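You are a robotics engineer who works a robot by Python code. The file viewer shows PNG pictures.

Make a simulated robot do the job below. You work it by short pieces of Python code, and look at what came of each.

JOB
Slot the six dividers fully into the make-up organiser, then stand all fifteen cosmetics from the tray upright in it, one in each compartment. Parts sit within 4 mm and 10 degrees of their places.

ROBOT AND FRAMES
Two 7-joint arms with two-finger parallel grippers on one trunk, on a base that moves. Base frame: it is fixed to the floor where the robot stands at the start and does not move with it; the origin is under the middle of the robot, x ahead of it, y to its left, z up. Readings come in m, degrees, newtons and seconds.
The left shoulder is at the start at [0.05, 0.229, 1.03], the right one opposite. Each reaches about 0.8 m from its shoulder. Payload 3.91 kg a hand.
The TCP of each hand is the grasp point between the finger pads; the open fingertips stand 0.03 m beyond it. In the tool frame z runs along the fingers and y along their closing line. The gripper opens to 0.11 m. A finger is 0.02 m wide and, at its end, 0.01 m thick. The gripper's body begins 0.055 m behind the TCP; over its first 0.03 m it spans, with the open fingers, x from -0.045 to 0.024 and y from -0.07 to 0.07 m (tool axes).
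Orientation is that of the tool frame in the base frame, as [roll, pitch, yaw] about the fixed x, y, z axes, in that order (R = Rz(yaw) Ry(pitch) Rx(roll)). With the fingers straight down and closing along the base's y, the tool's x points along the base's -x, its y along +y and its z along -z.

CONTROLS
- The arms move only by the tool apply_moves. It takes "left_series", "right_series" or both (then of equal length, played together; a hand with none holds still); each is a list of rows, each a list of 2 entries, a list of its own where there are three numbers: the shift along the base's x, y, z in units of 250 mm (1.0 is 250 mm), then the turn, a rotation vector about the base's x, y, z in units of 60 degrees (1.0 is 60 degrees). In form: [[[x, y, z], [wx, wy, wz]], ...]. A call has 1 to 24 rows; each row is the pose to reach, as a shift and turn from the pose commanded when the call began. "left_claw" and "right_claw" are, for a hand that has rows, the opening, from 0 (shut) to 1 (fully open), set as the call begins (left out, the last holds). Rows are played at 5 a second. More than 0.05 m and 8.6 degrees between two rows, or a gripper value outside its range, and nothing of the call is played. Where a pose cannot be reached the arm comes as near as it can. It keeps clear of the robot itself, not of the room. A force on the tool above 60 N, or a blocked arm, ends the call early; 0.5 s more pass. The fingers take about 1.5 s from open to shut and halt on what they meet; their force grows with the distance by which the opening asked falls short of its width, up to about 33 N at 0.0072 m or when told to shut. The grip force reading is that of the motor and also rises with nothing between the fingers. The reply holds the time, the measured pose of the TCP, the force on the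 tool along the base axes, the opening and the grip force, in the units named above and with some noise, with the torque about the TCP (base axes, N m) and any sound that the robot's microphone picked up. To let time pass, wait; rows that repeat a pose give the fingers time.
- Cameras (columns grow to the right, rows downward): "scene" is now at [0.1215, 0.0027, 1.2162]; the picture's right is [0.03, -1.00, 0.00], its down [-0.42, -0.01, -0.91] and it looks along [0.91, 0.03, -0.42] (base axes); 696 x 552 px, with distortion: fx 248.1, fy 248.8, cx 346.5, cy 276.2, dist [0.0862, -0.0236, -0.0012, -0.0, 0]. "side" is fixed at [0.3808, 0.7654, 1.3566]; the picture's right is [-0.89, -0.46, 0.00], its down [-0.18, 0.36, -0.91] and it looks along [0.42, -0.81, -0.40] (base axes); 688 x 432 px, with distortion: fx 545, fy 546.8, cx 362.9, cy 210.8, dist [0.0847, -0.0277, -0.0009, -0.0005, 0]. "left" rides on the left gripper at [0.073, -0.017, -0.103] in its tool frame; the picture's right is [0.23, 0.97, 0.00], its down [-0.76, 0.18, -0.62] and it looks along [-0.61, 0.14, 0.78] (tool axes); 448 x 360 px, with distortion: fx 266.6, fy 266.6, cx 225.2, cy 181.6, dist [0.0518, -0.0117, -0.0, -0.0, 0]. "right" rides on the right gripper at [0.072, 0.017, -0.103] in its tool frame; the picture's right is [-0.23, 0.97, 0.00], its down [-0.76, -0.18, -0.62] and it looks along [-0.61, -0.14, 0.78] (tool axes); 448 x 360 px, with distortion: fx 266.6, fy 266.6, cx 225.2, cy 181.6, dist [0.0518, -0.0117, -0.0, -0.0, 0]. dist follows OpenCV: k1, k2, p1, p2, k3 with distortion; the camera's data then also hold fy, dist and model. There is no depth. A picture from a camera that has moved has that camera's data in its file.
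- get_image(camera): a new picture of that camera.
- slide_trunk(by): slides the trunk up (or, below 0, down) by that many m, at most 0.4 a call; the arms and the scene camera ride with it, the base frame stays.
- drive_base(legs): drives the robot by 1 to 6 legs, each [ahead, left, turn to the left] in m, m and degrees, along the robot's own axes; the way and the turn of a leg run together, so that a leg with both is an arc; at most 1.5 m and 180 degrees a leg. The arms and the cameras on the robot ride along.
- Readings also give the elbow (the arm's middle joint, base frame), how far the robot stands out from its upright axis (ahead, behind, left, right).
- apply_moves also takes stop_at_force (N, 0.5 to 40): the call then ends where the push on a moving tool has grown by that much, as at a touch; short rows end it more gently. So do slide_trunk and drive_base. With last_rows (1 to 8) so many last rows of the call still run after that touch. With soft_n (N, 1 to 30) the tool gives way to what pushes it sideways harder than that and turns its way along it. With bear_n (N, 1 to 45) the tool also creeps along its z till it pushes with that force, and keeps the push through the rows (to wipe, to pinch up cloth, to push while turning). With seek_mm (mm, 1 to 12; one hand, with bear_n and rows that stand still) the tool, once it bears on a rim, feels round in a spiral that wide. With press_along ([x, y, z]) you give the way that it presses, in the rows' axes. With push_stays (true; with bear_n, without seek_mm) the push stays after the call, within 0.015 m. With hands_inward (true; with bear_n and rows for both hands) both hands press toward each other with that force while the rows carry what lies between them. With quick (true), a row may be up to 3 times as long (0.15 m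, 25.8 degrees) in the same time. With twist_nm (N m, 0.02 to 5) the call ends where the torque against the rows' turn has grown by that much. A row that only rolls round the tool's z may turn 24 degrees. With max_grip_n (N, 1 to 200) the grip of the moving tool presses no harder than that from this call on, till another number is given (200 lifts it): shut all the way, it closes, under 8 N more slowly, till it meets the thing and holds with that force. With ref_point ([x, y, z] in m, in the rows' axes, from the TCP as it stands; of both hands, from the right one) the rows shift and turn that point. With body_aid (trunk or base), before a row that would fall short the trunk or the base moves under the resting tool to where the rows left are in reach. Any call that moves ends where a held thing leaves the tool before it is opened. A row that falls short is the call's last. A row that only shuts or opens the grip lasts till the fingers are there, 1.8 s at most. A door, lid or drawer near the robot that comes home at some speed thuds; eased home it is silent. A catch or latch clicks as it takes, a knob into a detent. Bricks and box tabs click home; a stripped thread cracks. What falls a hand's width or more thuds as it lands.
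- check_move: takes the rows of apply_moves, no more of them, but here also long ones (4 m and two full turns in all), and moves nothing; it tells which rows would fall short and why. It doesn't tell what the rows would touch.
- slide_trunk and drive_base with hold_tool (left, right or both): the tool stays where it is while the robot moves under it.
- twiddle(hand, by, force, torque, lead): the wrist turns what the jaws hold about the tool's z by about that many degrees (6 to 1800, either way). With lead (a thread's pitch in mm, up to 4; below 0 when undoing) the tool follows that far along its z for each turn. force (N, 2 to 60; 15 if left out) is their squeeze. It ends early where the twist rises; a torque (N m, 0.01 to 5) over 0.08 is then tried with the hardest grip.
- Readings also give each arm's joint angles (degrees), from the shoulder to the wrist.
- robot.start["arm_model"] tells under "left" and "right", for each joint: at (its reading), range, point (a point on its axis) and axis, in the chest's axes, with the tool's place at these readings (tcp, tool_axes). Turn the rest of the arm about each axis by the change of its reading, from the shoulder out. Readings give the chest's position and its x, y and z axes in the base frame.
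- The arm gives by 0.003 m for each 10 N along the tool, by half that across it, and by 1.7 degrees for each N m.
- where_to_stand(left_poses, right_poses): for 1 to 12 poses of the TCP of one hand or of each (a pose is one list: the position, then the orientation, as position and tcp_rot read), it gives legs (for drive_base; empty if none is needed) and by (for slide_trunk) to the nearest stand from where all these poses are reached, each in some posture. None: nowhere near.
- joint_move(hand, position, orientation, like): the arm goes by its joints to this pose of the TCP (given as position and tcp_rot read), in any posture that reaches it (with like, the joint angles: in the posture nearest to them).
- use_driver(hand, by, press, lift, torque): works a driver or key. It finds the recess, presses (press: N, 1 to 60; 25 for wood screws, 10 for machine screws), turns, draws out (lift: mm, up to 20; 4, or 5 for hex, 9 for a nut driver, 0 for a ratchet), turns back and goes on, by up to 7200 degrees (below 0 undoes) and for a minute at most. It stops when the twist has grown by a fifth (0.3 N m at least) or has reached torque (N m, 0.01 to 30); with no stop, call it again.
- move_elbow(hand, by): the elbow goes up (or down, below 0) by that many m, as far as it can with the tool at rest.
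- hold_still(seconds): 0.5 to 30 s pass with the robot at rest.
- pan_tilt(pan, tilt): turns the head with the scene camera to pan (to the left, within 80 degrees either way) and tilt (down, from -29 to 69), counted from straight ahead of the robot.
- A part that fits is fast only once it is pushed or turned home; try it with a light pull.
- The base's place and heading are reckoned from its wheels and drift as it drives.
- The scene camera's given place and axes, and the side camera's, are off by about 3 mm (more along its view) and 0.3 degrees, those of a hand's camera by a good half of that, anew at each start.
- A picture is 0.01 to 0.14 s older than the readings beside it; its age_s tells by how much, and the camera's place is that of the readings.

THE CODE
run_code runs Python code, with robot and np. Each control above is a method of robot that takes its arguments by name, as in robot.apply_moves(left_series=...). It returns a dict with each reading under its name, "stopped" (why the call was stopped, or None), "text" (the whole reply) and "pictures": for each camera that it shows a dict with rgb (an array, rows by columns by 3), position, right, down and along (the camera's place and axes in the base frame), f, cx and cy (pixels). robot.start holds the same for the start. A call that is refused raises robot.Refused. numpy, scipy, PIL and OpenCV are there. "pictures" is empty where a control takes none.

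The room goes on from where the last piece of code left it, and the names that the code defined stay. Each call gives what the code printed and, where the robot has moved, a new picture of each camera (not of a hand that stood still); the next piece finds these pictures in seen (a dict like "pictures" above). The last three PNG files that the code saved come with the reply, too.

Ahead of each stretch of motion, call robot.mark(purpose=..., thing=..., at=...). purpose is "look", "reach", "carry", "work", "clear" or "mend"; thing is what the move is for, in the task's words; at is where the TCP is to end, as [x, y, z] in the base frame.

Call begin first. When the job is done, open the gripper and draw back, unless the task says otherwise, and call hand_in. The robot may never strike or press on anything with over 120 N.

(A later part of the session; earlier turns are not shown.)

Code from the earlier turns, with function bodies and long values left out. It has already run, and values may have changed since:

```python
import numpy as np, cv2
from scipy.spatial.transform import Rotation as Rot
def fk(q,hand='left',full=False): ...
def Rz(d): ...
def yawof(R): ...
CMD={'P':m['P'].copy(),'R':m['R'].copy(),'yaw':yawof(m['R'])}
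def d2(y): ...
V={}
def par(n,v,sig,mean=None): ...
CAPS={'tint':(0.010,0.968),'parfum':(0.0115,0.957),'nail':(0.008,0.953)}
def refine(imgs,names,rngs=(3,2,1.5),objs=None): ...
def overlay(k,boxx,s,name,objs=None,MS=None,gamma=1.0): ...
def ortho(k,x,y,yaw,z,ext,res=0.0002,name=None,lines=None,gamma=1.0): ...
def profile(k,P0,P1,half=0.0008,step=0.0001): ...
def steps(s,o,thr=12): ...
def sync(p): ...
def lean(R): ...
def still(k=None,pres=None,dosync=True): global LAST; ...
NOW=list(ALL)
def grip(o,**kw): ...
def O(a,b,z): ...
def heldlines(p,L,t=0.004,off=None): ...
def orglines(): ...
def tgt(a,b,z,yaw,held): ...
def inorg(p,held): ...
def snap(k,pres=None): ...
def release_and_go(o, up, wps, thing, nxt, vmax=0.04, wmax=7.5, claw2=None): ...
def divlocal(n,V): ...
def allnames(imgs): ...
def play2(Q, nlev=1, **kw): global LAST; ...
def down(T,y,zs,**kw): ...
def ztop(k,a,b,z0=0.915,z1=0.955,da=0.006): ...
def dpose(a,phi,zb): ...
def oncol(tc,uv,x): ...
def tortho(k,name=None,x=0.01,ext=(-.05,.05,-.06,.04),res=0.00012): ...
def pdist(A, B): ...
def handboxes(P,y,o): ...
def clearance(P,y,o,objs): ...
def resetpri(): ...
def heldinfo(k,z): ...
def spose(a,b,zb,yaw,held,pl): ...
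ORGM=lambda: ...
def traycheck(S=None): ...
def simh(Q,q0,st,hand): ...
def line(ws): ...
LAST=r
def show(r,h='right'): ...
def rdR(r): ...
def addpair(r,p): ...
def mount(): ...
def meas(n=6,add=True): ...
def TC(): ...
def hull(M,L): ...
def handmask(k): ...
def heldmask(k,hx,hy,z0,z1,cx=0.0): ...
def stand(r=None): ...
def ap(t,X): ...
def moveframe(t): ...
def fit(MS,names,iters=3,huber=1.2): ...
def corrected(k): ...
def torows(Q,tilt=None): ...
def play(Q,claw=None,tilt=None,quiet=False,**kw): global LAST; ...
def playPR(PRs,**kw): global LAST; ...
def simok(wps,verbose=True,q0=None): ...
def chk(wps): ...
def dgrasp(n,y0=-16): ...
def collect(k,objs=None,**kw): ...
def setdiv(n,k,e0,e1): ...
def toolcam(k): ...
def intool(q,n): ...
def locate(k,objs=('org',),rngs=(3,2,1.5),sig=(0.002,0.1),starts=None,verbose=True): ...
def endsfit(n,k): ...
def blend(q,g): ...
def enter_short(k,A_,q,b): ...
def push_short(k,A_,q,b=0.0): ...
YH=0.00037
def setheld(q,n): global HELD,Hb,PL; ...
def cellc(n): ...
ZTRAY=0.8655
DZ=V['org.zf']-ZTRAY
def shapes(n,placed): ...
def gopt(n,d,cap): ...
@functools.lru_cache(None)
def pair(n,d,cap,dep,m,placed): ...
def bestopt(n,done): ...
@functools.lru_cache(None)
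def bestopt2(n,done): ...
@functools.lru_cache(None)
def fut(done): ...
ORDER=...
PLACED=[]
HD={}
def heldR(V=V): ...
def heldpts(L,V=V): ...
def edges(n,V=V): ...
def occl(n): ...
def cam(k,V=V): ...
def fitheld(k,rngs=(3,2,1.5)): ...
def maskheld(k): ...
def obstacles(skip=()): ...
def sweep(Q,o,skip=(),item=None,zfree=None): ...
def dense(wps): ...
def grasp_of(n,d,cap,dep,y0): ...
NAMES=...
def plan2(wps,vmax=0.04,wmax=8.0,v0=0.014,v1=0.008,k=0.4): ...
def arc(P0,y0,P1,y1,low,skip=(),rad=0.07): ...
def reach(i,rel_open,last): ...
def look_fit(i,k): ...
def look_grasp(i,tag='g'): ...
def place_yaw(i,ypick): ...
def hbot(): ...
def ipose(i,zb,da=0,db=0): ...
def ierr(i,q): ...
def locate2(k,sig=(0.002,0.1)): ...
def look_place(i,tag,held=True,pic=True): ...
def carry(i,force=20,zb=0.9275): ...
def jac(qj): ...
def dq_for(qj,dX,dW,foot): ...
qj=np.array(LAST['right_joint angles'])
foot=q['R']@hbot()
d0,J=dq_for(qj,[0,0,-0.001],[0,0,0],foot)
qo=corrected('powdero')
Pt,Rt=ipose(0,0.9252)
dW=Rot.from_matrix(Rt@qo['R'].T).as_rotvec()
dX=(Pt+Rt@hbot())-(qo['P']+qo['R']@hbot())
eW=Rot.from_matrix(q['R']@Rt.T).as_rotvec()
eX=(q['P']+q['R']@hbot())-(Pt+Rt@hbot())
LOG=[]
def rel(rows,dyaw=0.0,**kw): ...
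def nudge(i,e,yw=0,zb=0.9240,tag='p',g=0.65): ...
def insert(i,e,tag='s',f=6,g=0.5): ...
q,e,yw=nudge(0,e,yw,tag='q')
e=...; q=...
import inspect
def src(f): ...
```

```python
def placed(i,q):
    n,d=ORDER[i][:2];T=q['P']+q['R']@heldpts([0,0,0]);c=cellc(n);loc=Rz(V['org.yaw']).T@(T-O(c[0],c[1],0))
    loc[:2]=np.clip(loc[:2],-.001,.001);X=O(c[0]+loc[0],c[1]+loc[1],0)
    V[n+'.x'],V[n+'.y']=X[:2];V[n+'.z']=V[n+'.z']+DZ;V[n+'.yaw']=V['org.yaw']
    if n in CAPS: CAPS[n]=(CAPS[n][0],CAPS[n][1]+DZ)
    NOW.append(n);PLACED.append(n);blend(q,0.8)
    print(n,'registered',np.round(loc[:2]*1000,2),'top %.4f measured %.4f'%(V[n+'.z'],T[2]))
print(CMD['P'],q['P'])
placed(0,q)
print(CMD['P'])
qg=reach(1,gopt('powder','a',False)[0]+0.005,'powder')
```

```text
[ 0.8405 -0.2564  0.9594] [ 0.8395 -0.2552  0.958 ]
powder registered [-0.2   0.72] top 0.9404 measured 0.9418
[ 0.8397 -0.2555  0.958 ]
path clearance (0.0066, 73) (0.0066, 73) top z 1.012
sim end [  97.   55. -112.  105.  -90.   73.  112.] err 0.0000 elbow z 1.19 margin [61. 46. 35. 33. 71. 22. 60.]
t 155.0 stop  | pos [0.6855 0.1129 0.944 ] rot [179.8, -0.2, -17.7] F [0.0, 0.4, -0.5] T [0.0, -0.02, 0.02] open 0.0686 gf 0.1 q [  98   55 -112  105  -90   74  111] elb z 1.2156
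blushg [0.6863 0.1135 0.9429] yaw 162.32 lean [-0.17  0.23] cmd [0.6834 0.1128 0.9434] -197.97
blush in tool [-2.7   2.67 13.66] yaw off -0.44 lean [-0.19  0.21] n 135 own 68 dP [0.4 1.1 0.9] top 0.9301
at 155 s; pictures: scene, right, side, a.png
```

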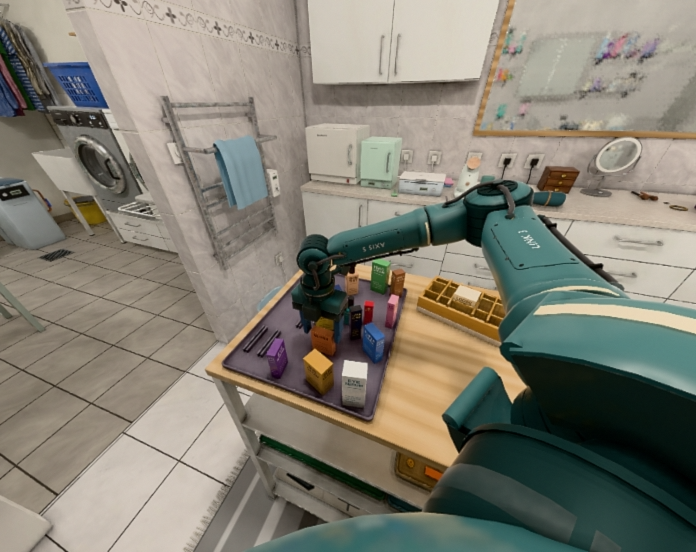

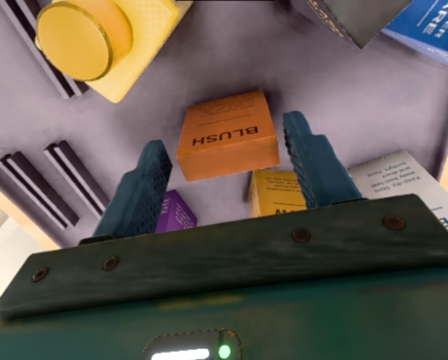

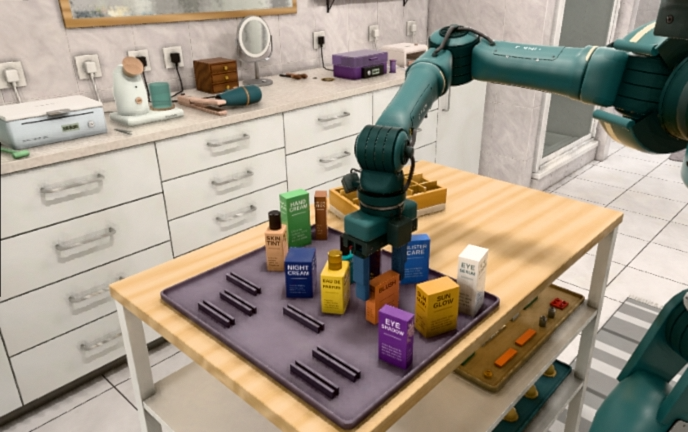

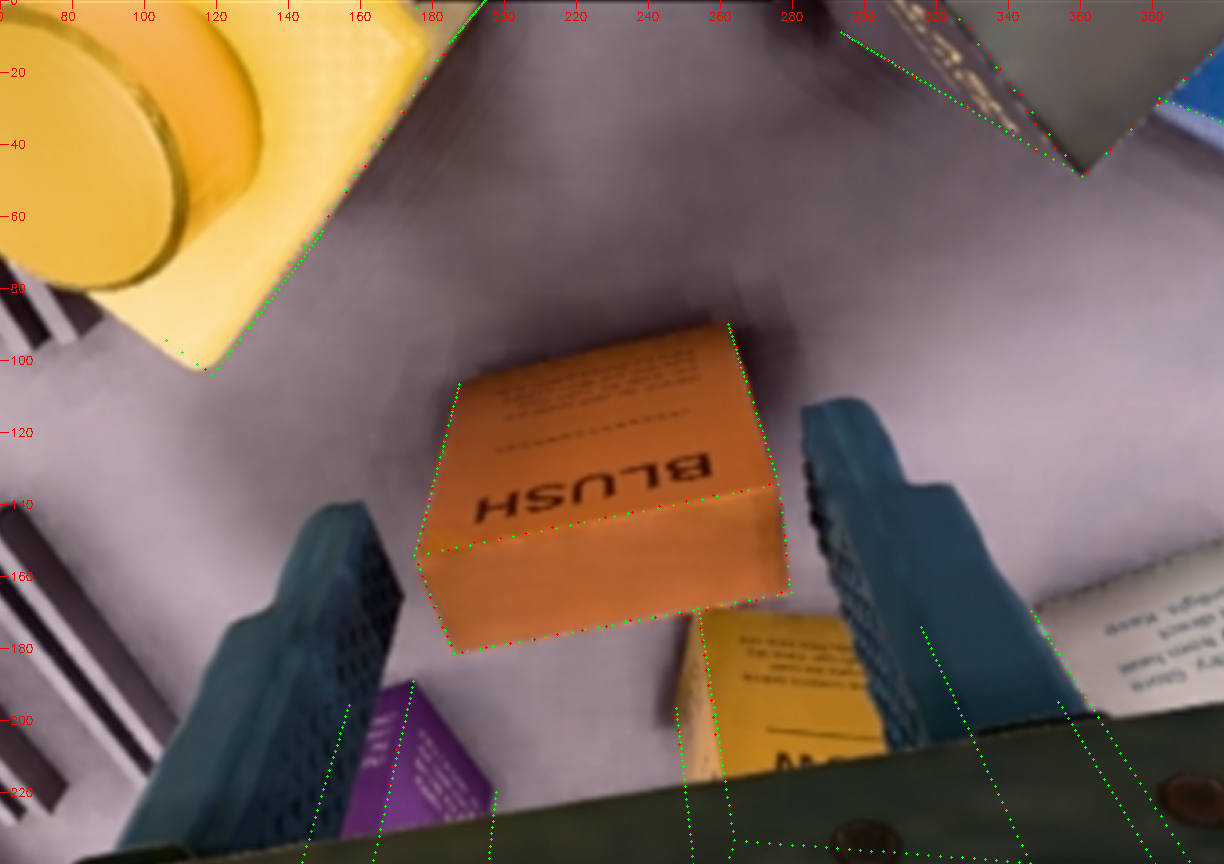

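```python
def carry(i,force=20,zb=0.9275):
    n,d,cap,dep,y0=ORDER[i];q=HD['q'];X=HD['X'];pl=lean(q['R'])
    HD.update(dx=V[n+'.b'] if d=='a' else V[n+'.a'],dy=V[n+'.a'] if d=='a' else V[n+'.b'],h=V[n+'.z']-ZTRAY,cap=(CAPS[n][0],CAPS[n][1]-V[n+'.z']) if n in CAPS else None)
    par('held.x',X[0],.0006);par('held.y',YH,.0002);par('held.z',X[2],.0004);par('held.p',-pl[1],.2);par('held.yaw',-HD['dyaw'] if cap else 0,1.0 if cap else .15)
    blend(q,0.8);w=gopt(n,d,cap)[0];ey=X[1]-YH
    if abs(ey)>0.0013:
        s=q['R']@[0,0.75*ey,0];s[2]=0
        r=play([np.r_[CMD['P']+s,CMD['yaw']]]*2,claw=0,tilt=lean(CMD['R']),max_grip_n=force)
        if abs(r['right_opening']-w+0.001)>0.003: r=grip(0,max_grip_n=force)
    else: r=grip(0,max_grip_n=force)
    assert abs(r['right_opening']-w+0.001)<0.003,(w,r['right_opening'])
    NOW.remove(n);return carry2(i,zb)
def carry2(i,zb=0.9275):
    n,d,cap,dep,y0=ORDER[i];w=gopt(n,d,cap)[0]
    P=CMD['P'].copy();y=CMD['yaw'];HD['py']=place_yaw(i,y);T,R=ipose(i,zb);low=hbot()[2]
    y1=HD['py']+(yawof(R)-HD['py']+180)%360-180
    wp=arc(P,y,T,y1,low);cl=sweep(dense(wp),w,item=(HD['dx'],HD['dy'],low));print('carry clearance',cl,'top z %.3f'%wp[1][0][2],'turn %.0f'%(y1-y))
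    assert cl[0]>0.002 and simok(wp)
    robot.mark(purpose='carry',thing=NAMES[n],at=ipose(i,V['org.zf'])[0].tolist())
    r=play(plan2(wp,v0=0.012,v1=0.006),tilt=lean(R)*[1,1,0])
    return look_place(i,'o')
q,e,yw=carry(1)
```

```text
t 155.9 stop  | pos [0.6852 0.111  0.9439] rot [179.8, -0.3, -17.7] F [0.5, -0.3, -0.2] T [-0.01, -0.02, -0.02] open 0.0536 gf 10.5 q [  98   55 -112  106  -90   74  112] elb z 1.2157
carry clearance (0.0026, 83) top z 1.060 turn -15
sim end [ 115.  104. -109.   94.  -96.   96.   68.] err 0.0000 elbow z 1.17 margin [52. 43. 36. 33. 68. 11. 61.]
t 159.7 stop  | pos [ 0.808  -0.2385  1.0067] rot [179.8, 0.1, -33.3] F [0.5, 0.6, -0.6] T [-0.01, -0.01, 0.01] open 0.053 gf 17.7 q [ 109  105 -103   94  -94   96   68] elb z 1.1695
held n 48 score 36 xyz [-2.63  0.47 13.86] pitch,yaw [-0.06  0.01] prior [-2.7   0.37 13.66] -0.21 edges [ 0 12  0 11  2  0  0  8  0  0  1 14]
  blusho n 355 (org 320) score 326 dP [ 0.8  1.1 -0.2] dR [-0.07 -0.03 -0.09]
  foot off a -2.53 b -0.00  z 0.9277  yaw -0.42  top leans a 0.14 b -0.27 deg
at 160 s; pictures: scene, right, side, a.png, b.png
```

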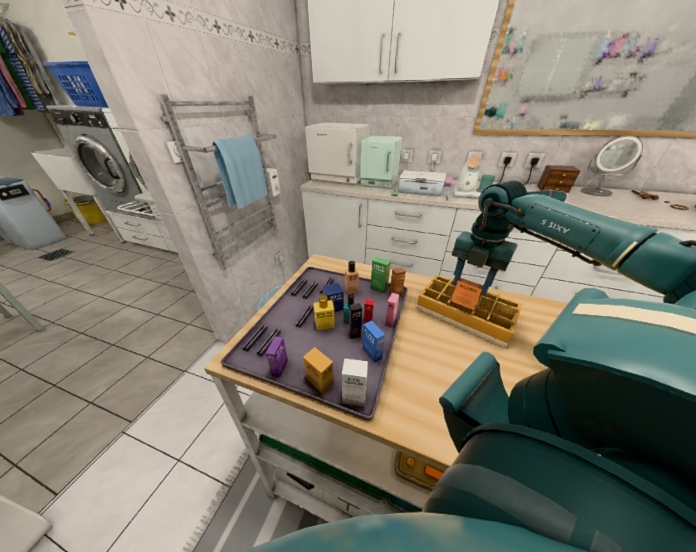

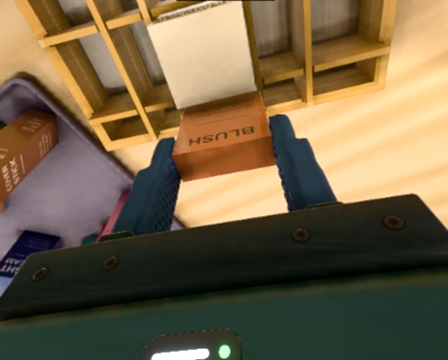

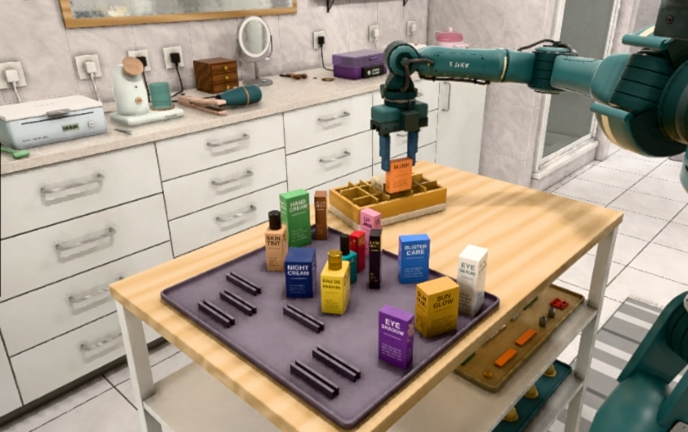

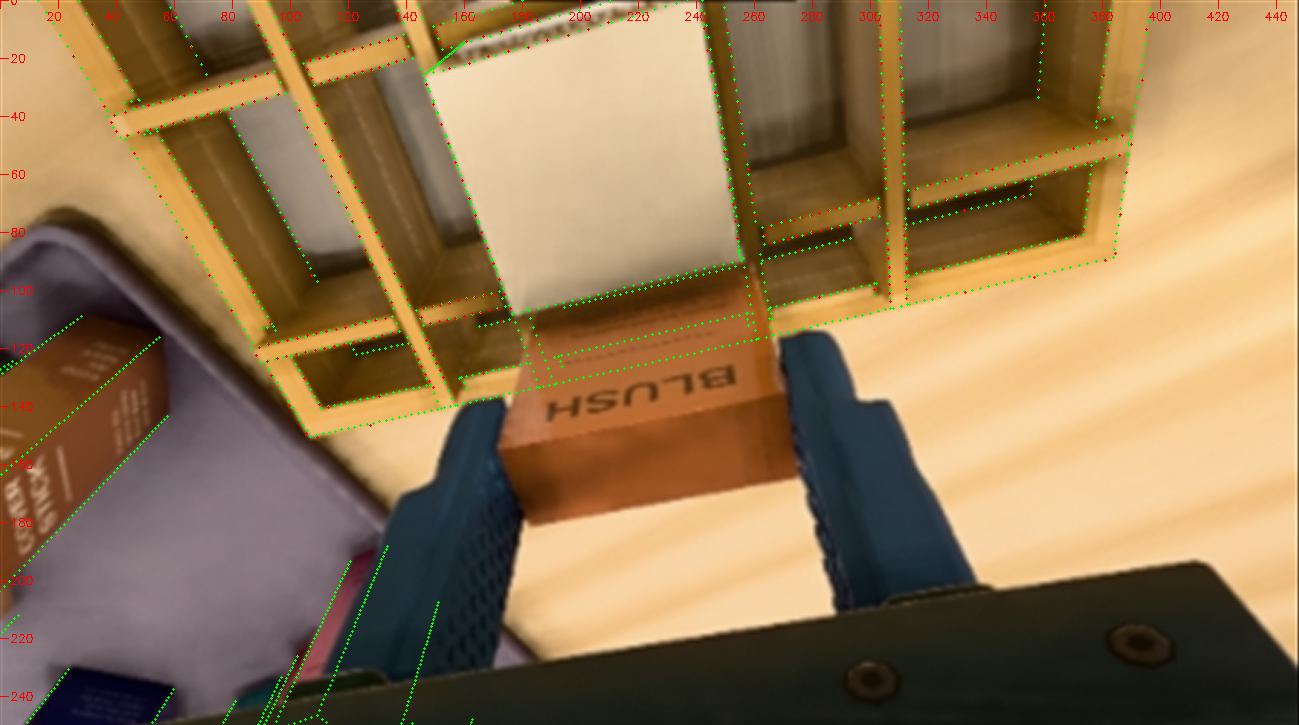

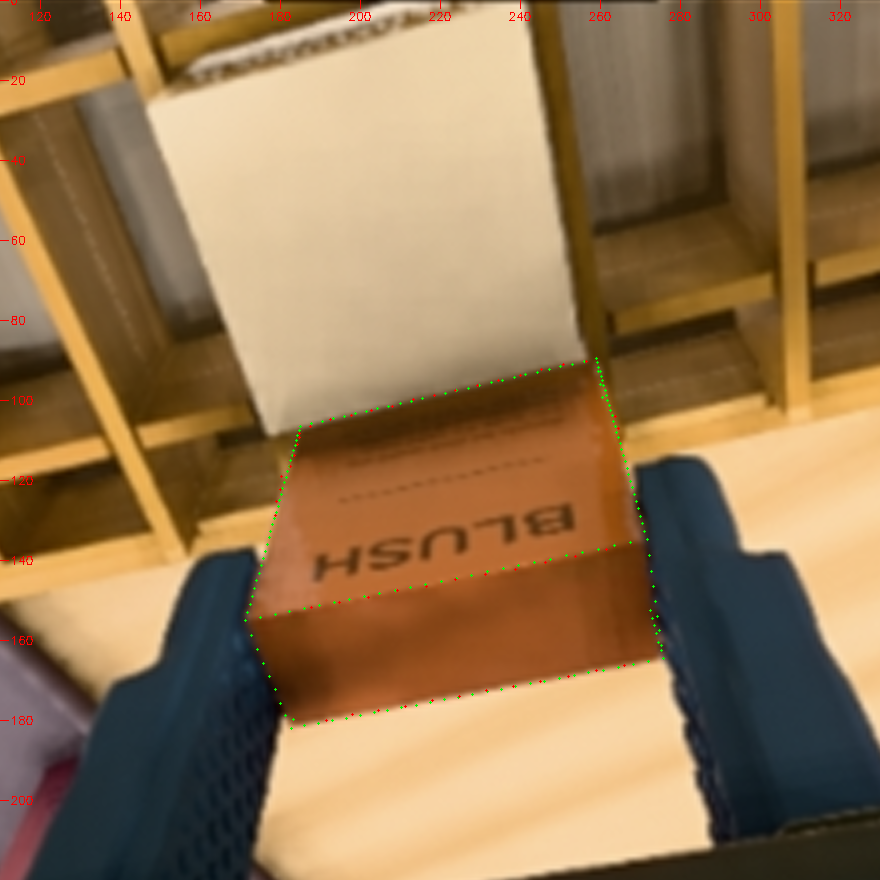

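```python
E0=[('blush',e.copy())]
q,e,yw=nudge(1,e,yw,g=0.7)
if np.abs(e[:2]).max()<0.85:
    r,q,e=insert(1,e)
```

```text
t 160.4 stop  | pos [ 0.8074 -0.2365  1.0044] rot [179.8, 0.1, -33.3] F [-0.4, -0.1, -0.2] T [-0.02, 0.0, 0.01] open 0.053 gf 18.0 q [ 109  104 -104   95  -94   95   68] elb z 1.1702
  blushp n 353 (org 319) score 326 dP [ 0.7  0.1 -0.2] dR [-0.12  0.03 -0.11]
  foot off a -1.23 b 1.06  z 0.9243  yaw -0.44  top leans a 0.09 b -0.20 deg
at 160 s; pictures: scene, right, side
```

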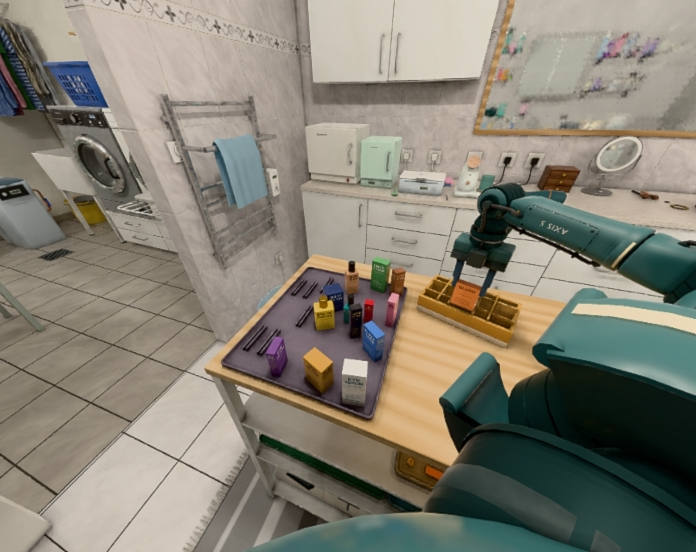

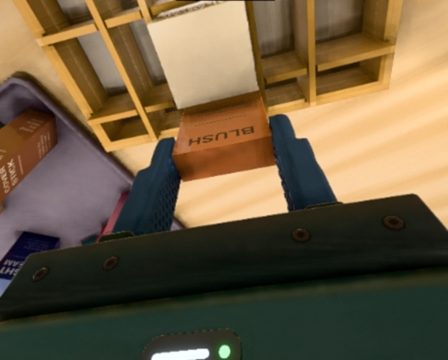

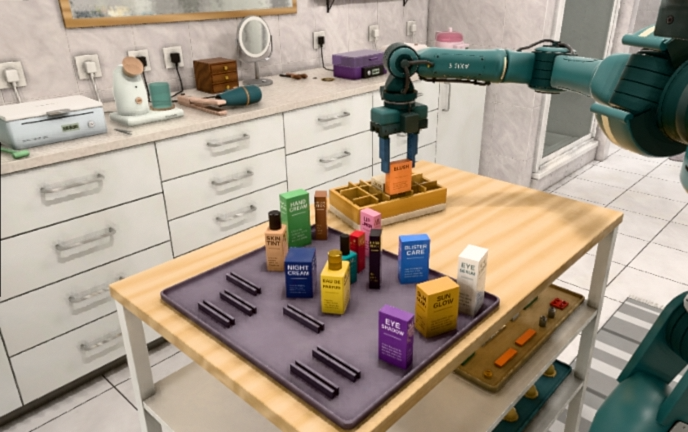

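```python
q,e,yw=nudge(1,e,yw,zb=0.9237,tag='q',g=0.7)
if np.abs(e[:2]).max()<0.85:
    r,q,e=insert(1,e)
```

```text
t 160.9 stop  | pos [ 0.8081 -0.236   1.0017] rot [179.8, 0.1, -33.3] F [0.0, -1.1, -1.6] T [0.0, -0.03, 0.01] open 0.053 gf 18.1 q [ 108  104 -104   94  -94   95   68] elb z 1.1702
  blushq n 360 (org 326) score 333 dP [-0.1  0.2 -0. ] dR [-0.06  0.01 -0.06]
  foot off a -0.51 b 0.63  z 0.9229  yaw -0.40  top leans a 0.14 b -0.19 deg
t 163.8 stop stopped in row 11 (right hand): the force on the tool change | pos [ 0.8082 -0.2364  0.9577] rot [179.8, 0.0, -33.2] F [-0.5, 0.5, 1.7] T [-0.04, 0.0, 0.02] open 0.053 gf 17.9 q [ 105  104 -109   94  -94   86   68] elb z 1.1726
held n 23 score 21 xyz [-2.49  0.37 13.83] pitch,yaw [-0.17  0.04] prior [-2.7   0.37 13.66] -0.21 edges [ 0 12  0 11  0  0  0  0  0  0  0  0]
  blushs n 346 (org 313) score 299 dP [ 1.  -0.7  0.9] dR [-0.07 -0.06 -0.1 ]
  foot off a 0.12 b 0.09  z 0.8784  yaw -0.45  top leans a 0.10 b -0.21 deg
at 164 s; pictures: scene, right, side, a.png, b.png
```

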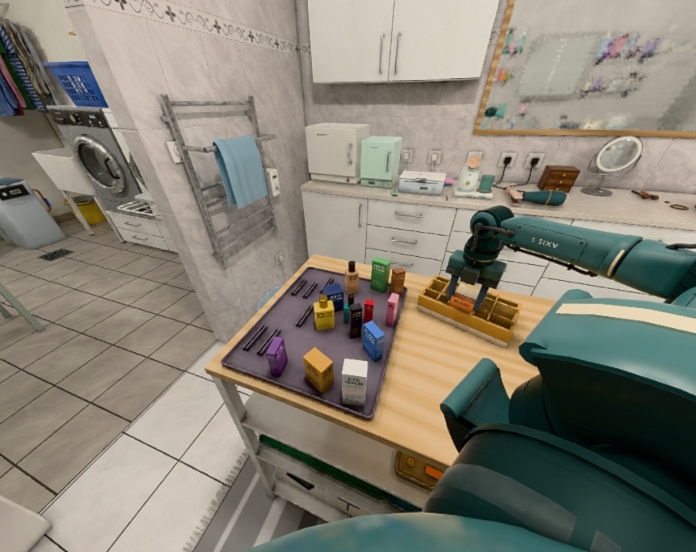

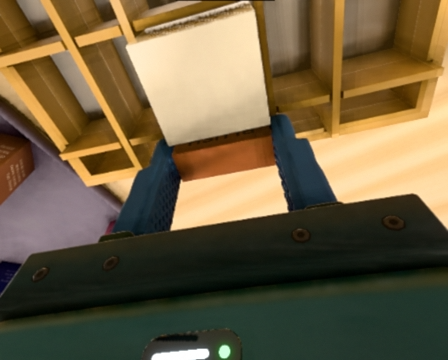

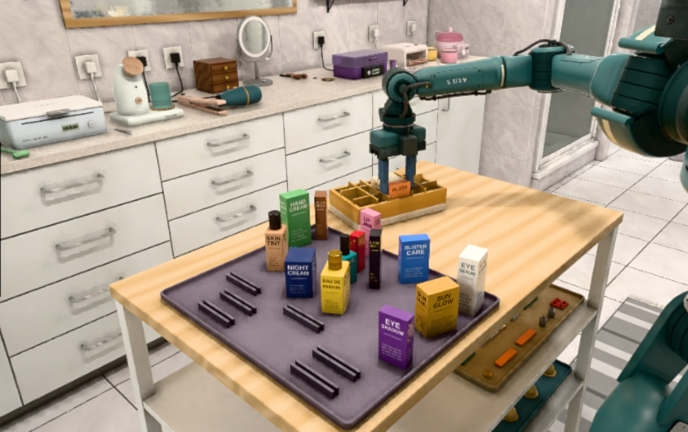

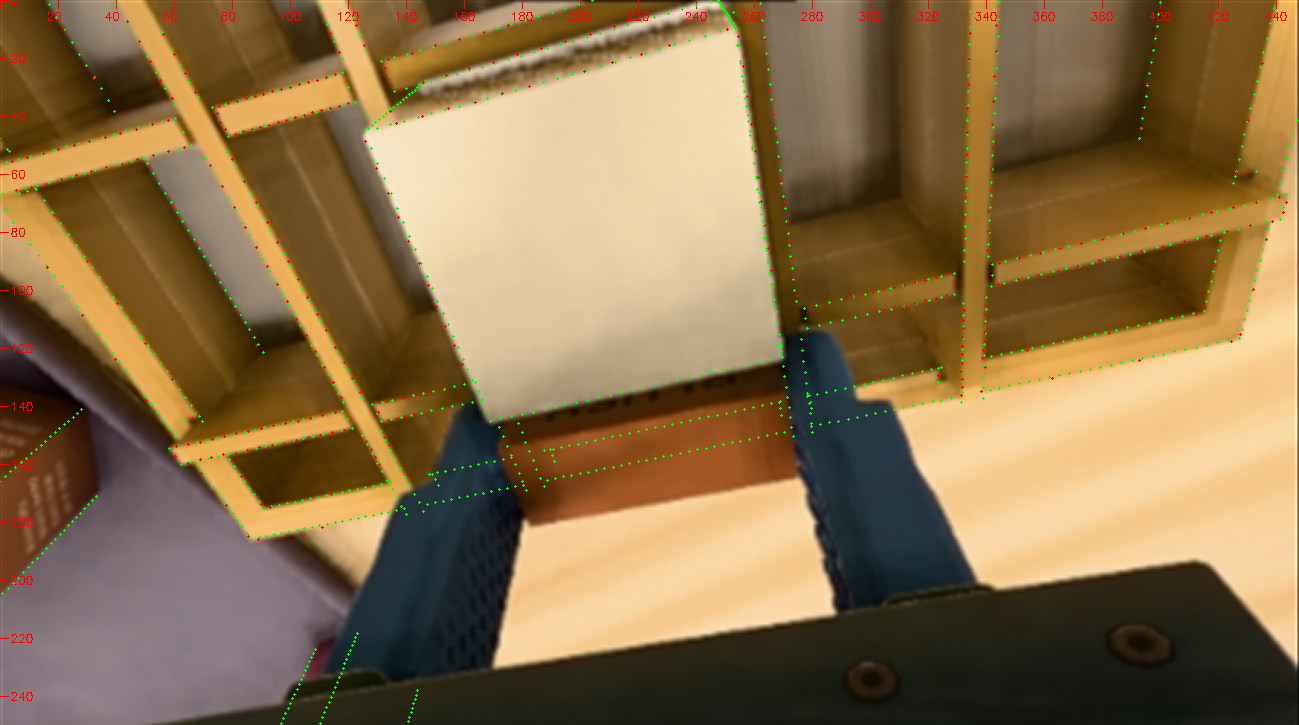

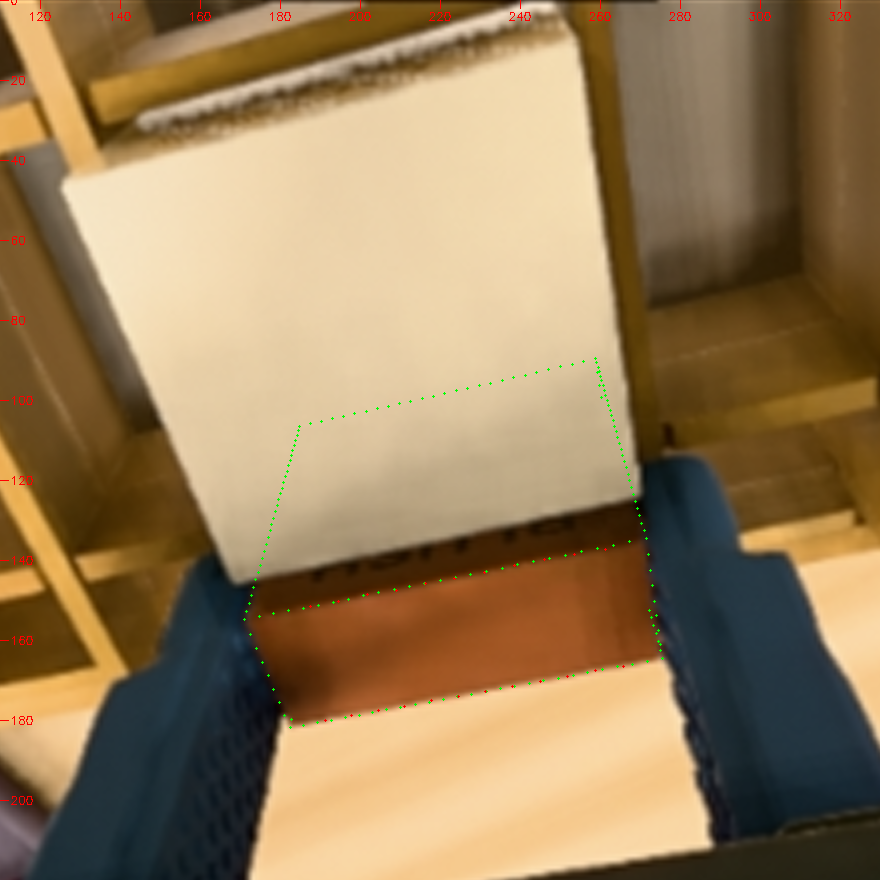

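```python
def nxt(i,q):
    n,d,cap=ORDER[i][:3];assert abs((q['P']+q['R']@hbot())[2]-V['org.zf'])<0.0025
    placed(i,q);return reach(i+1,gopt(n,d,cap)[0]+0.005,n)
qg=nxt(1,q)
```

```text
blush registered [ 0.24 -0.14] top 0.9426 measured 0.9430
path clearance (0.0071, 65) (0.0066, 65) top z 1.021
sim end [  93.   49. -107.   70.  -83.   77.  130.] err 0.0001 elbow z 1.17 margin [62. 44. 40. 49. 70. 20. 42.]
t 168.4 stop  | pos [0.8342 0.1051 0.9456] rot [179.8, -0.2, -66.0] F [0.0, 0.3, 0.4] T [-0.03, 0.0, 0.03] open 0.0577 gf 0.0 q [  93   50 -106   70  -84   78  130] elb z 1.1966
nightg [0.8336 0.1056 0.9451] yaw 113.84 lean [-0.12  0.15] cmd [0.8339 0.1074 0.9435] -246.60
night in tool [-1.21 -0.01 13.96] yaw off -1.02 lean [0.01 0.2 ] n 136 own 67 dP [0.6 1.3 0.4] top 0.9315
at 168 s; pictures: scene, right, side, a.png
```

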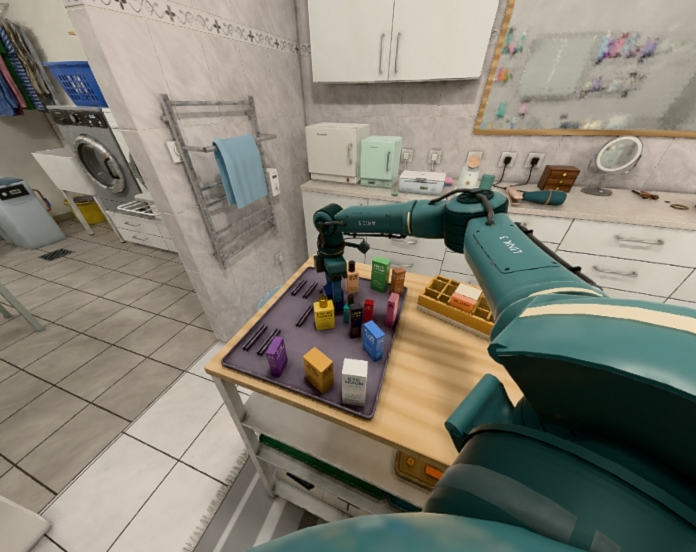

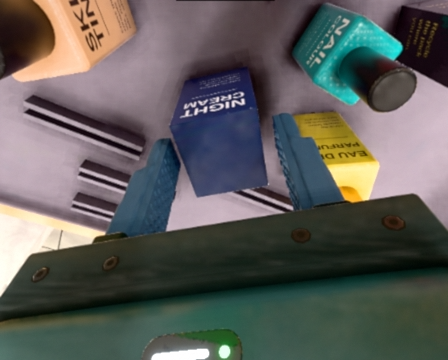

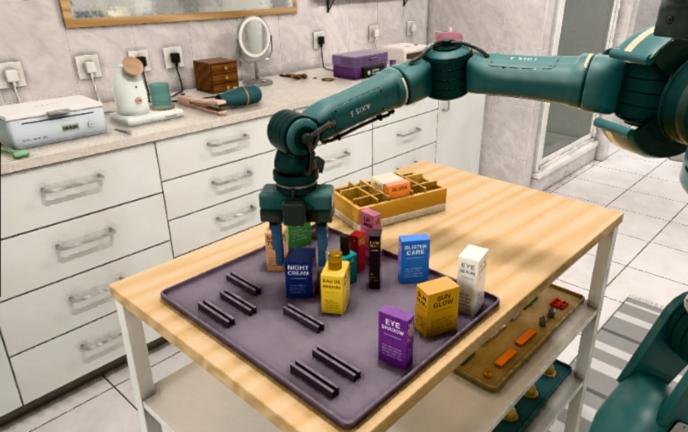

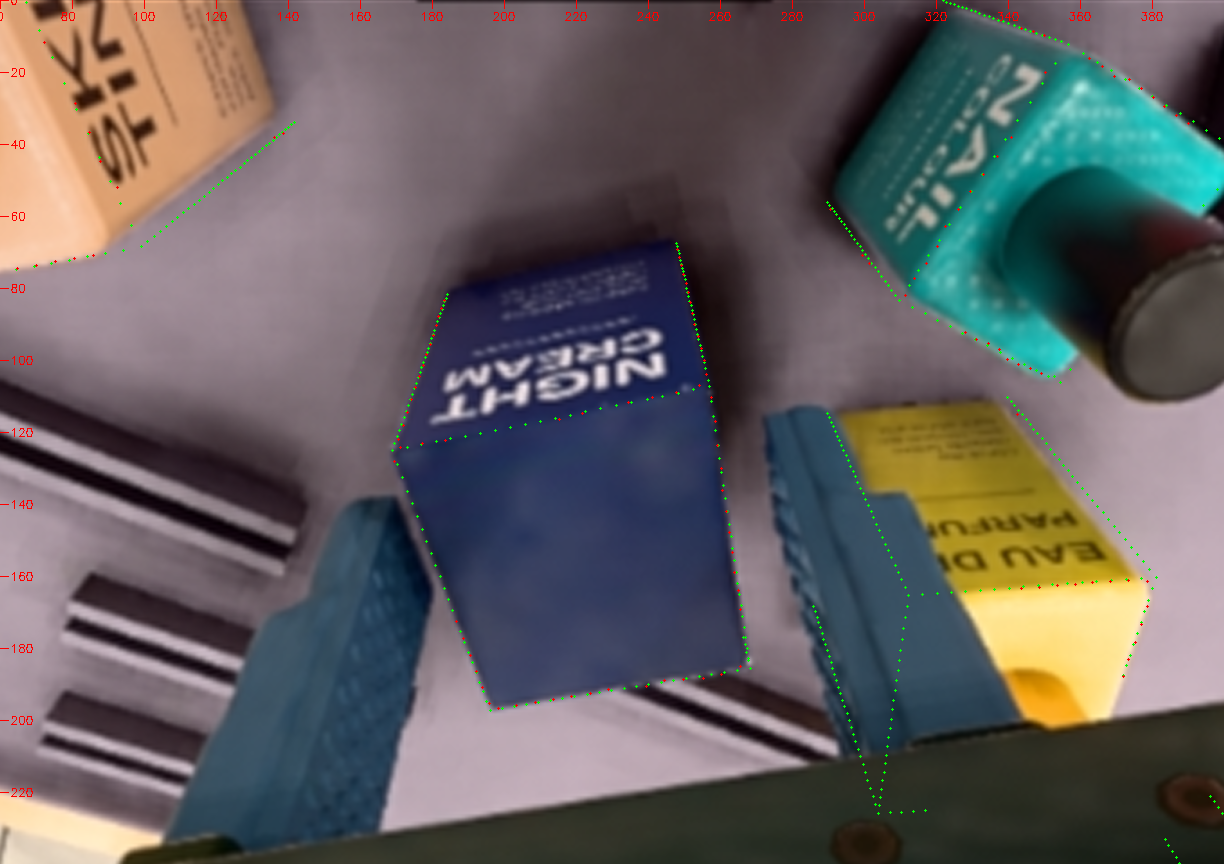

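```python
print([np.round(np.r_[l[0],l[1]],2) for l in LOG])
FF=np.array([0.0008,0.0])
def carry2(i,zb=0.9275):
    n,d,cap,dep,y0=ORDER[i];w=gopt(n,d,cap)[0]
    P=CMD['P'].copy();y=CMD['yaw'];HD['py']=place_yaw(i,y);T,R=ipose(i,zb,*FF);low=hbot()[2]
    y1=HD['py']+(yawof(R)-HD['py']+180)%360-180
    wp=arc(P,y,T,y1,low);cl=sweep(dense(wp),w,item=(HD['dx'],HD['dy'],low));print('carry clearance',cl,'top z %.3f'%wp[1][0][2],'turn %.0f'%(y1-y))
    assert cl[0]>0.002 and simok(wp)
    robot.mark(purpose='carry',thing=NAMES[n],at=ipose(i,V['org.zf'])[0].tolist())
    r=play(plan2(wp,v0=0.012,v1=0.006),tilt=lean(R)*[1,1,0])
    q,e,yw=look_place(i,'o');E0.append((n,e-np.r_[FF*1000,0]));return q,e,yw
q,e,yw=carry(2)
```

```text
[array([-0.64, -0.44, -0.92, -0.53]), array([1.77, 0.  , 1.3 , 1.07]), array([ 0.86, -0.74,  0.72, -0.43])]
t 169.4 stop  | pos [0.8341 0.1053 0.9456] rot [179.7, -0.1, -66.4] F [-0.4, 0.3, -0.8] T [0.02, 0.02, 0.01] open 0.0435 gf 18.3 q [  93   50 -106   70  -84   78  130] elb z 1.1966
carry clearance (0.0151, 0) top z 1.061 turn 33
sim end [ 114.  114. -101.   90. -100.  101.   53.] err 0.0000 elbow z 1.14 margin [54. 33. 42. 48. 64.  6. 42.]
t 173.6 stop  | pos [ 0.7937 -0.3309  1.0069] rot [179.7, -0.1, -33.4] F [-0.7, 0.2, -0.8] T [-0.02, 0.02, 0.01] open 0.0433 gf 18.9 q [100 114 -95  90 -94  94  54] elb z 1.1738
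held n 59 score 46 xyz [-0.9   0.59 14.3 ] pitch,yaw [-0.06  0.07] prior [-1.21  0.37 13.96] -0.2 edges [ 1 13  3 14  3  0  0 12  0  0  0 13]
  nighto n 388 (org 315) score 347 dP [ 1.1 -0.1  0.6] dR [-0.09 -0.09 -0.08]
  foot off a 0.90 b 0.46  z 0.9257  yaw -0.68  top leans a 0.23 b 0.03 deg
at 174 s; pictures: scene, right, side, a.png, b.png
```

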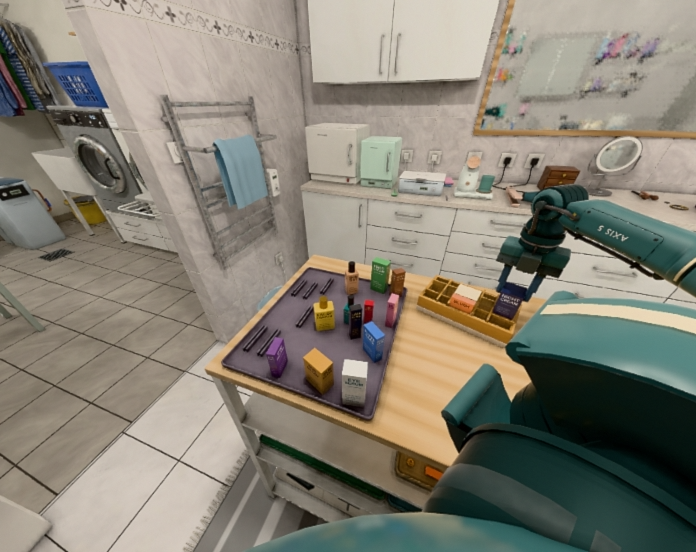

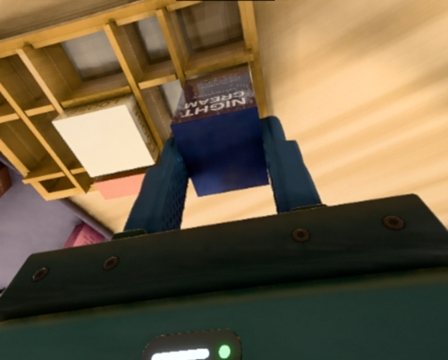

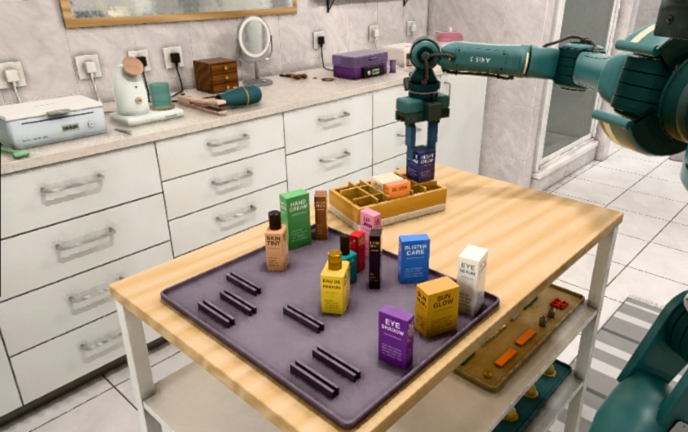

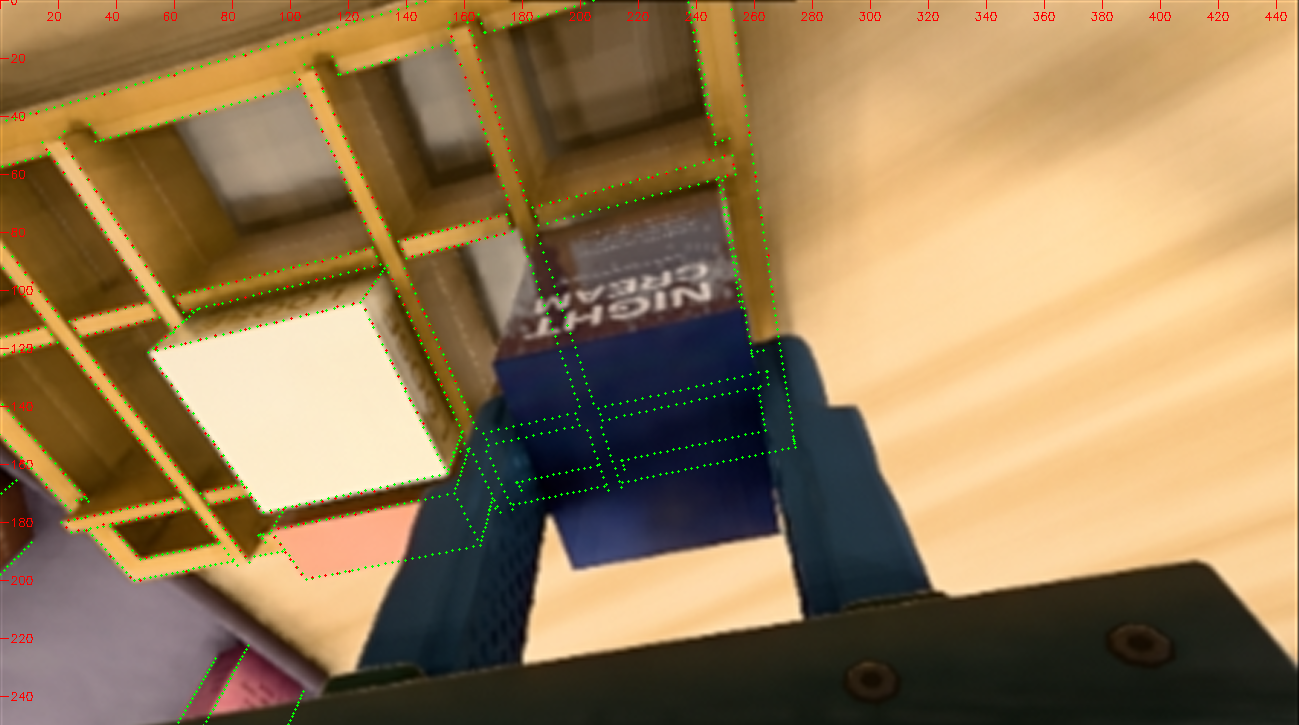

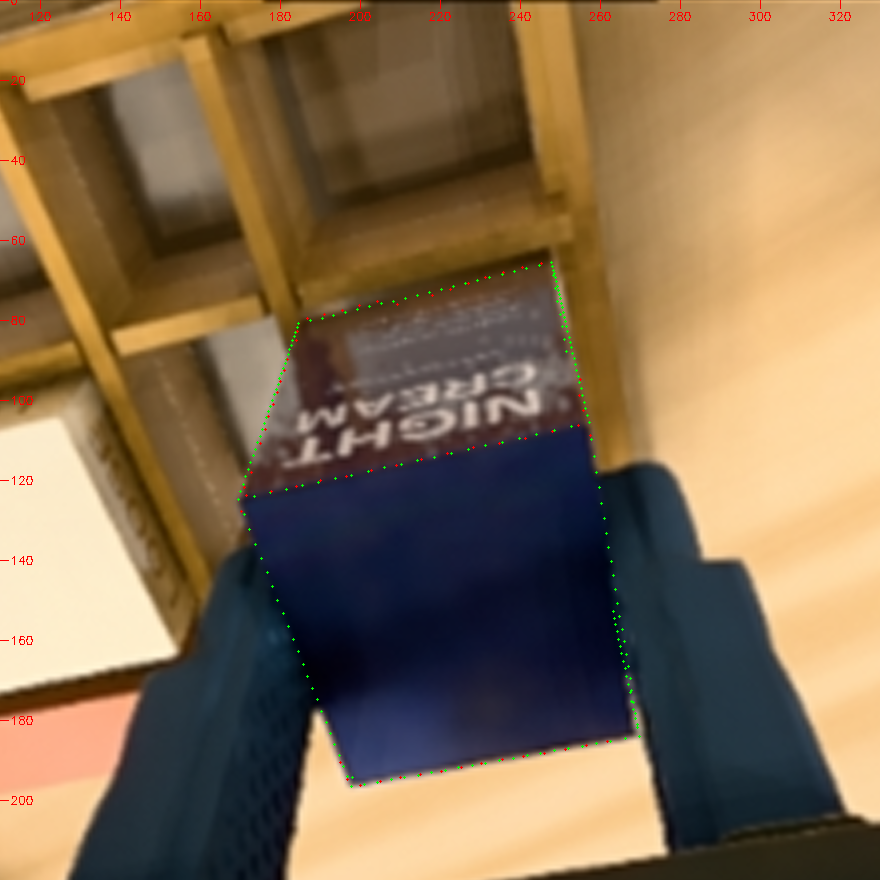

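```python
FF=np.array([0.0004,0.0])
def insert(i,e,tag='s',f=6,g=0.5,yw=0):
    d=-g*e[:2]*(np.abs(e[:2])>0.3);depth=(e[2]-V['org.zf'])*1000;gap=(e[2]-V['dv.zo'])*1000
    zs=[-max(0.3,0.35*gap),-max(2.0,gap+0.5)];zs+=list(np.arange(zs[-1]-4,-depth-7,-5.0))
    r=rel([[d[0],d[1],z] for z in zs],-0.5*yw if abs(yw)>0.6 else 0,stop_at_force=f)
    q,e2,yw=look_place(i,tag);return r,q,e2
r,q,e=insert(2,e,g=0.75,yw=yw)
```

```text
t 176.8 stop stopped in row 12 (right hand): the force on the tool change | pos [ 0.7934 -0.3314  0.9592] rot [179.7, -0.2, -32.9] F [0.4, 0.2, 0.2] T [0.01, -0.05, 0.03] open 0.0433 gf 18.3 q [ 100  114 -103   89  -94   86   54] elb z 1.1707
held n 52 score 45 xyz [-1.09  0.4  14.56] pitch,yaw [-0.51  0.05] prior [-1.21  0.37 13.96] -0.2 edges [ 1 13  3 14  2  0  0  5  0  0  0 14]
  nights n 294 (org 227) score 241 dP [-0.4  0.2  0.1] dR [-0.13 -0.13 -0.09]
  foot off a 0.24 b 0.12  z 0.8790  yaw -0.16  top leans a 0.15 b -0.31 deg
at 177 s; pictures: scene, right, side, a.png, b.png
```

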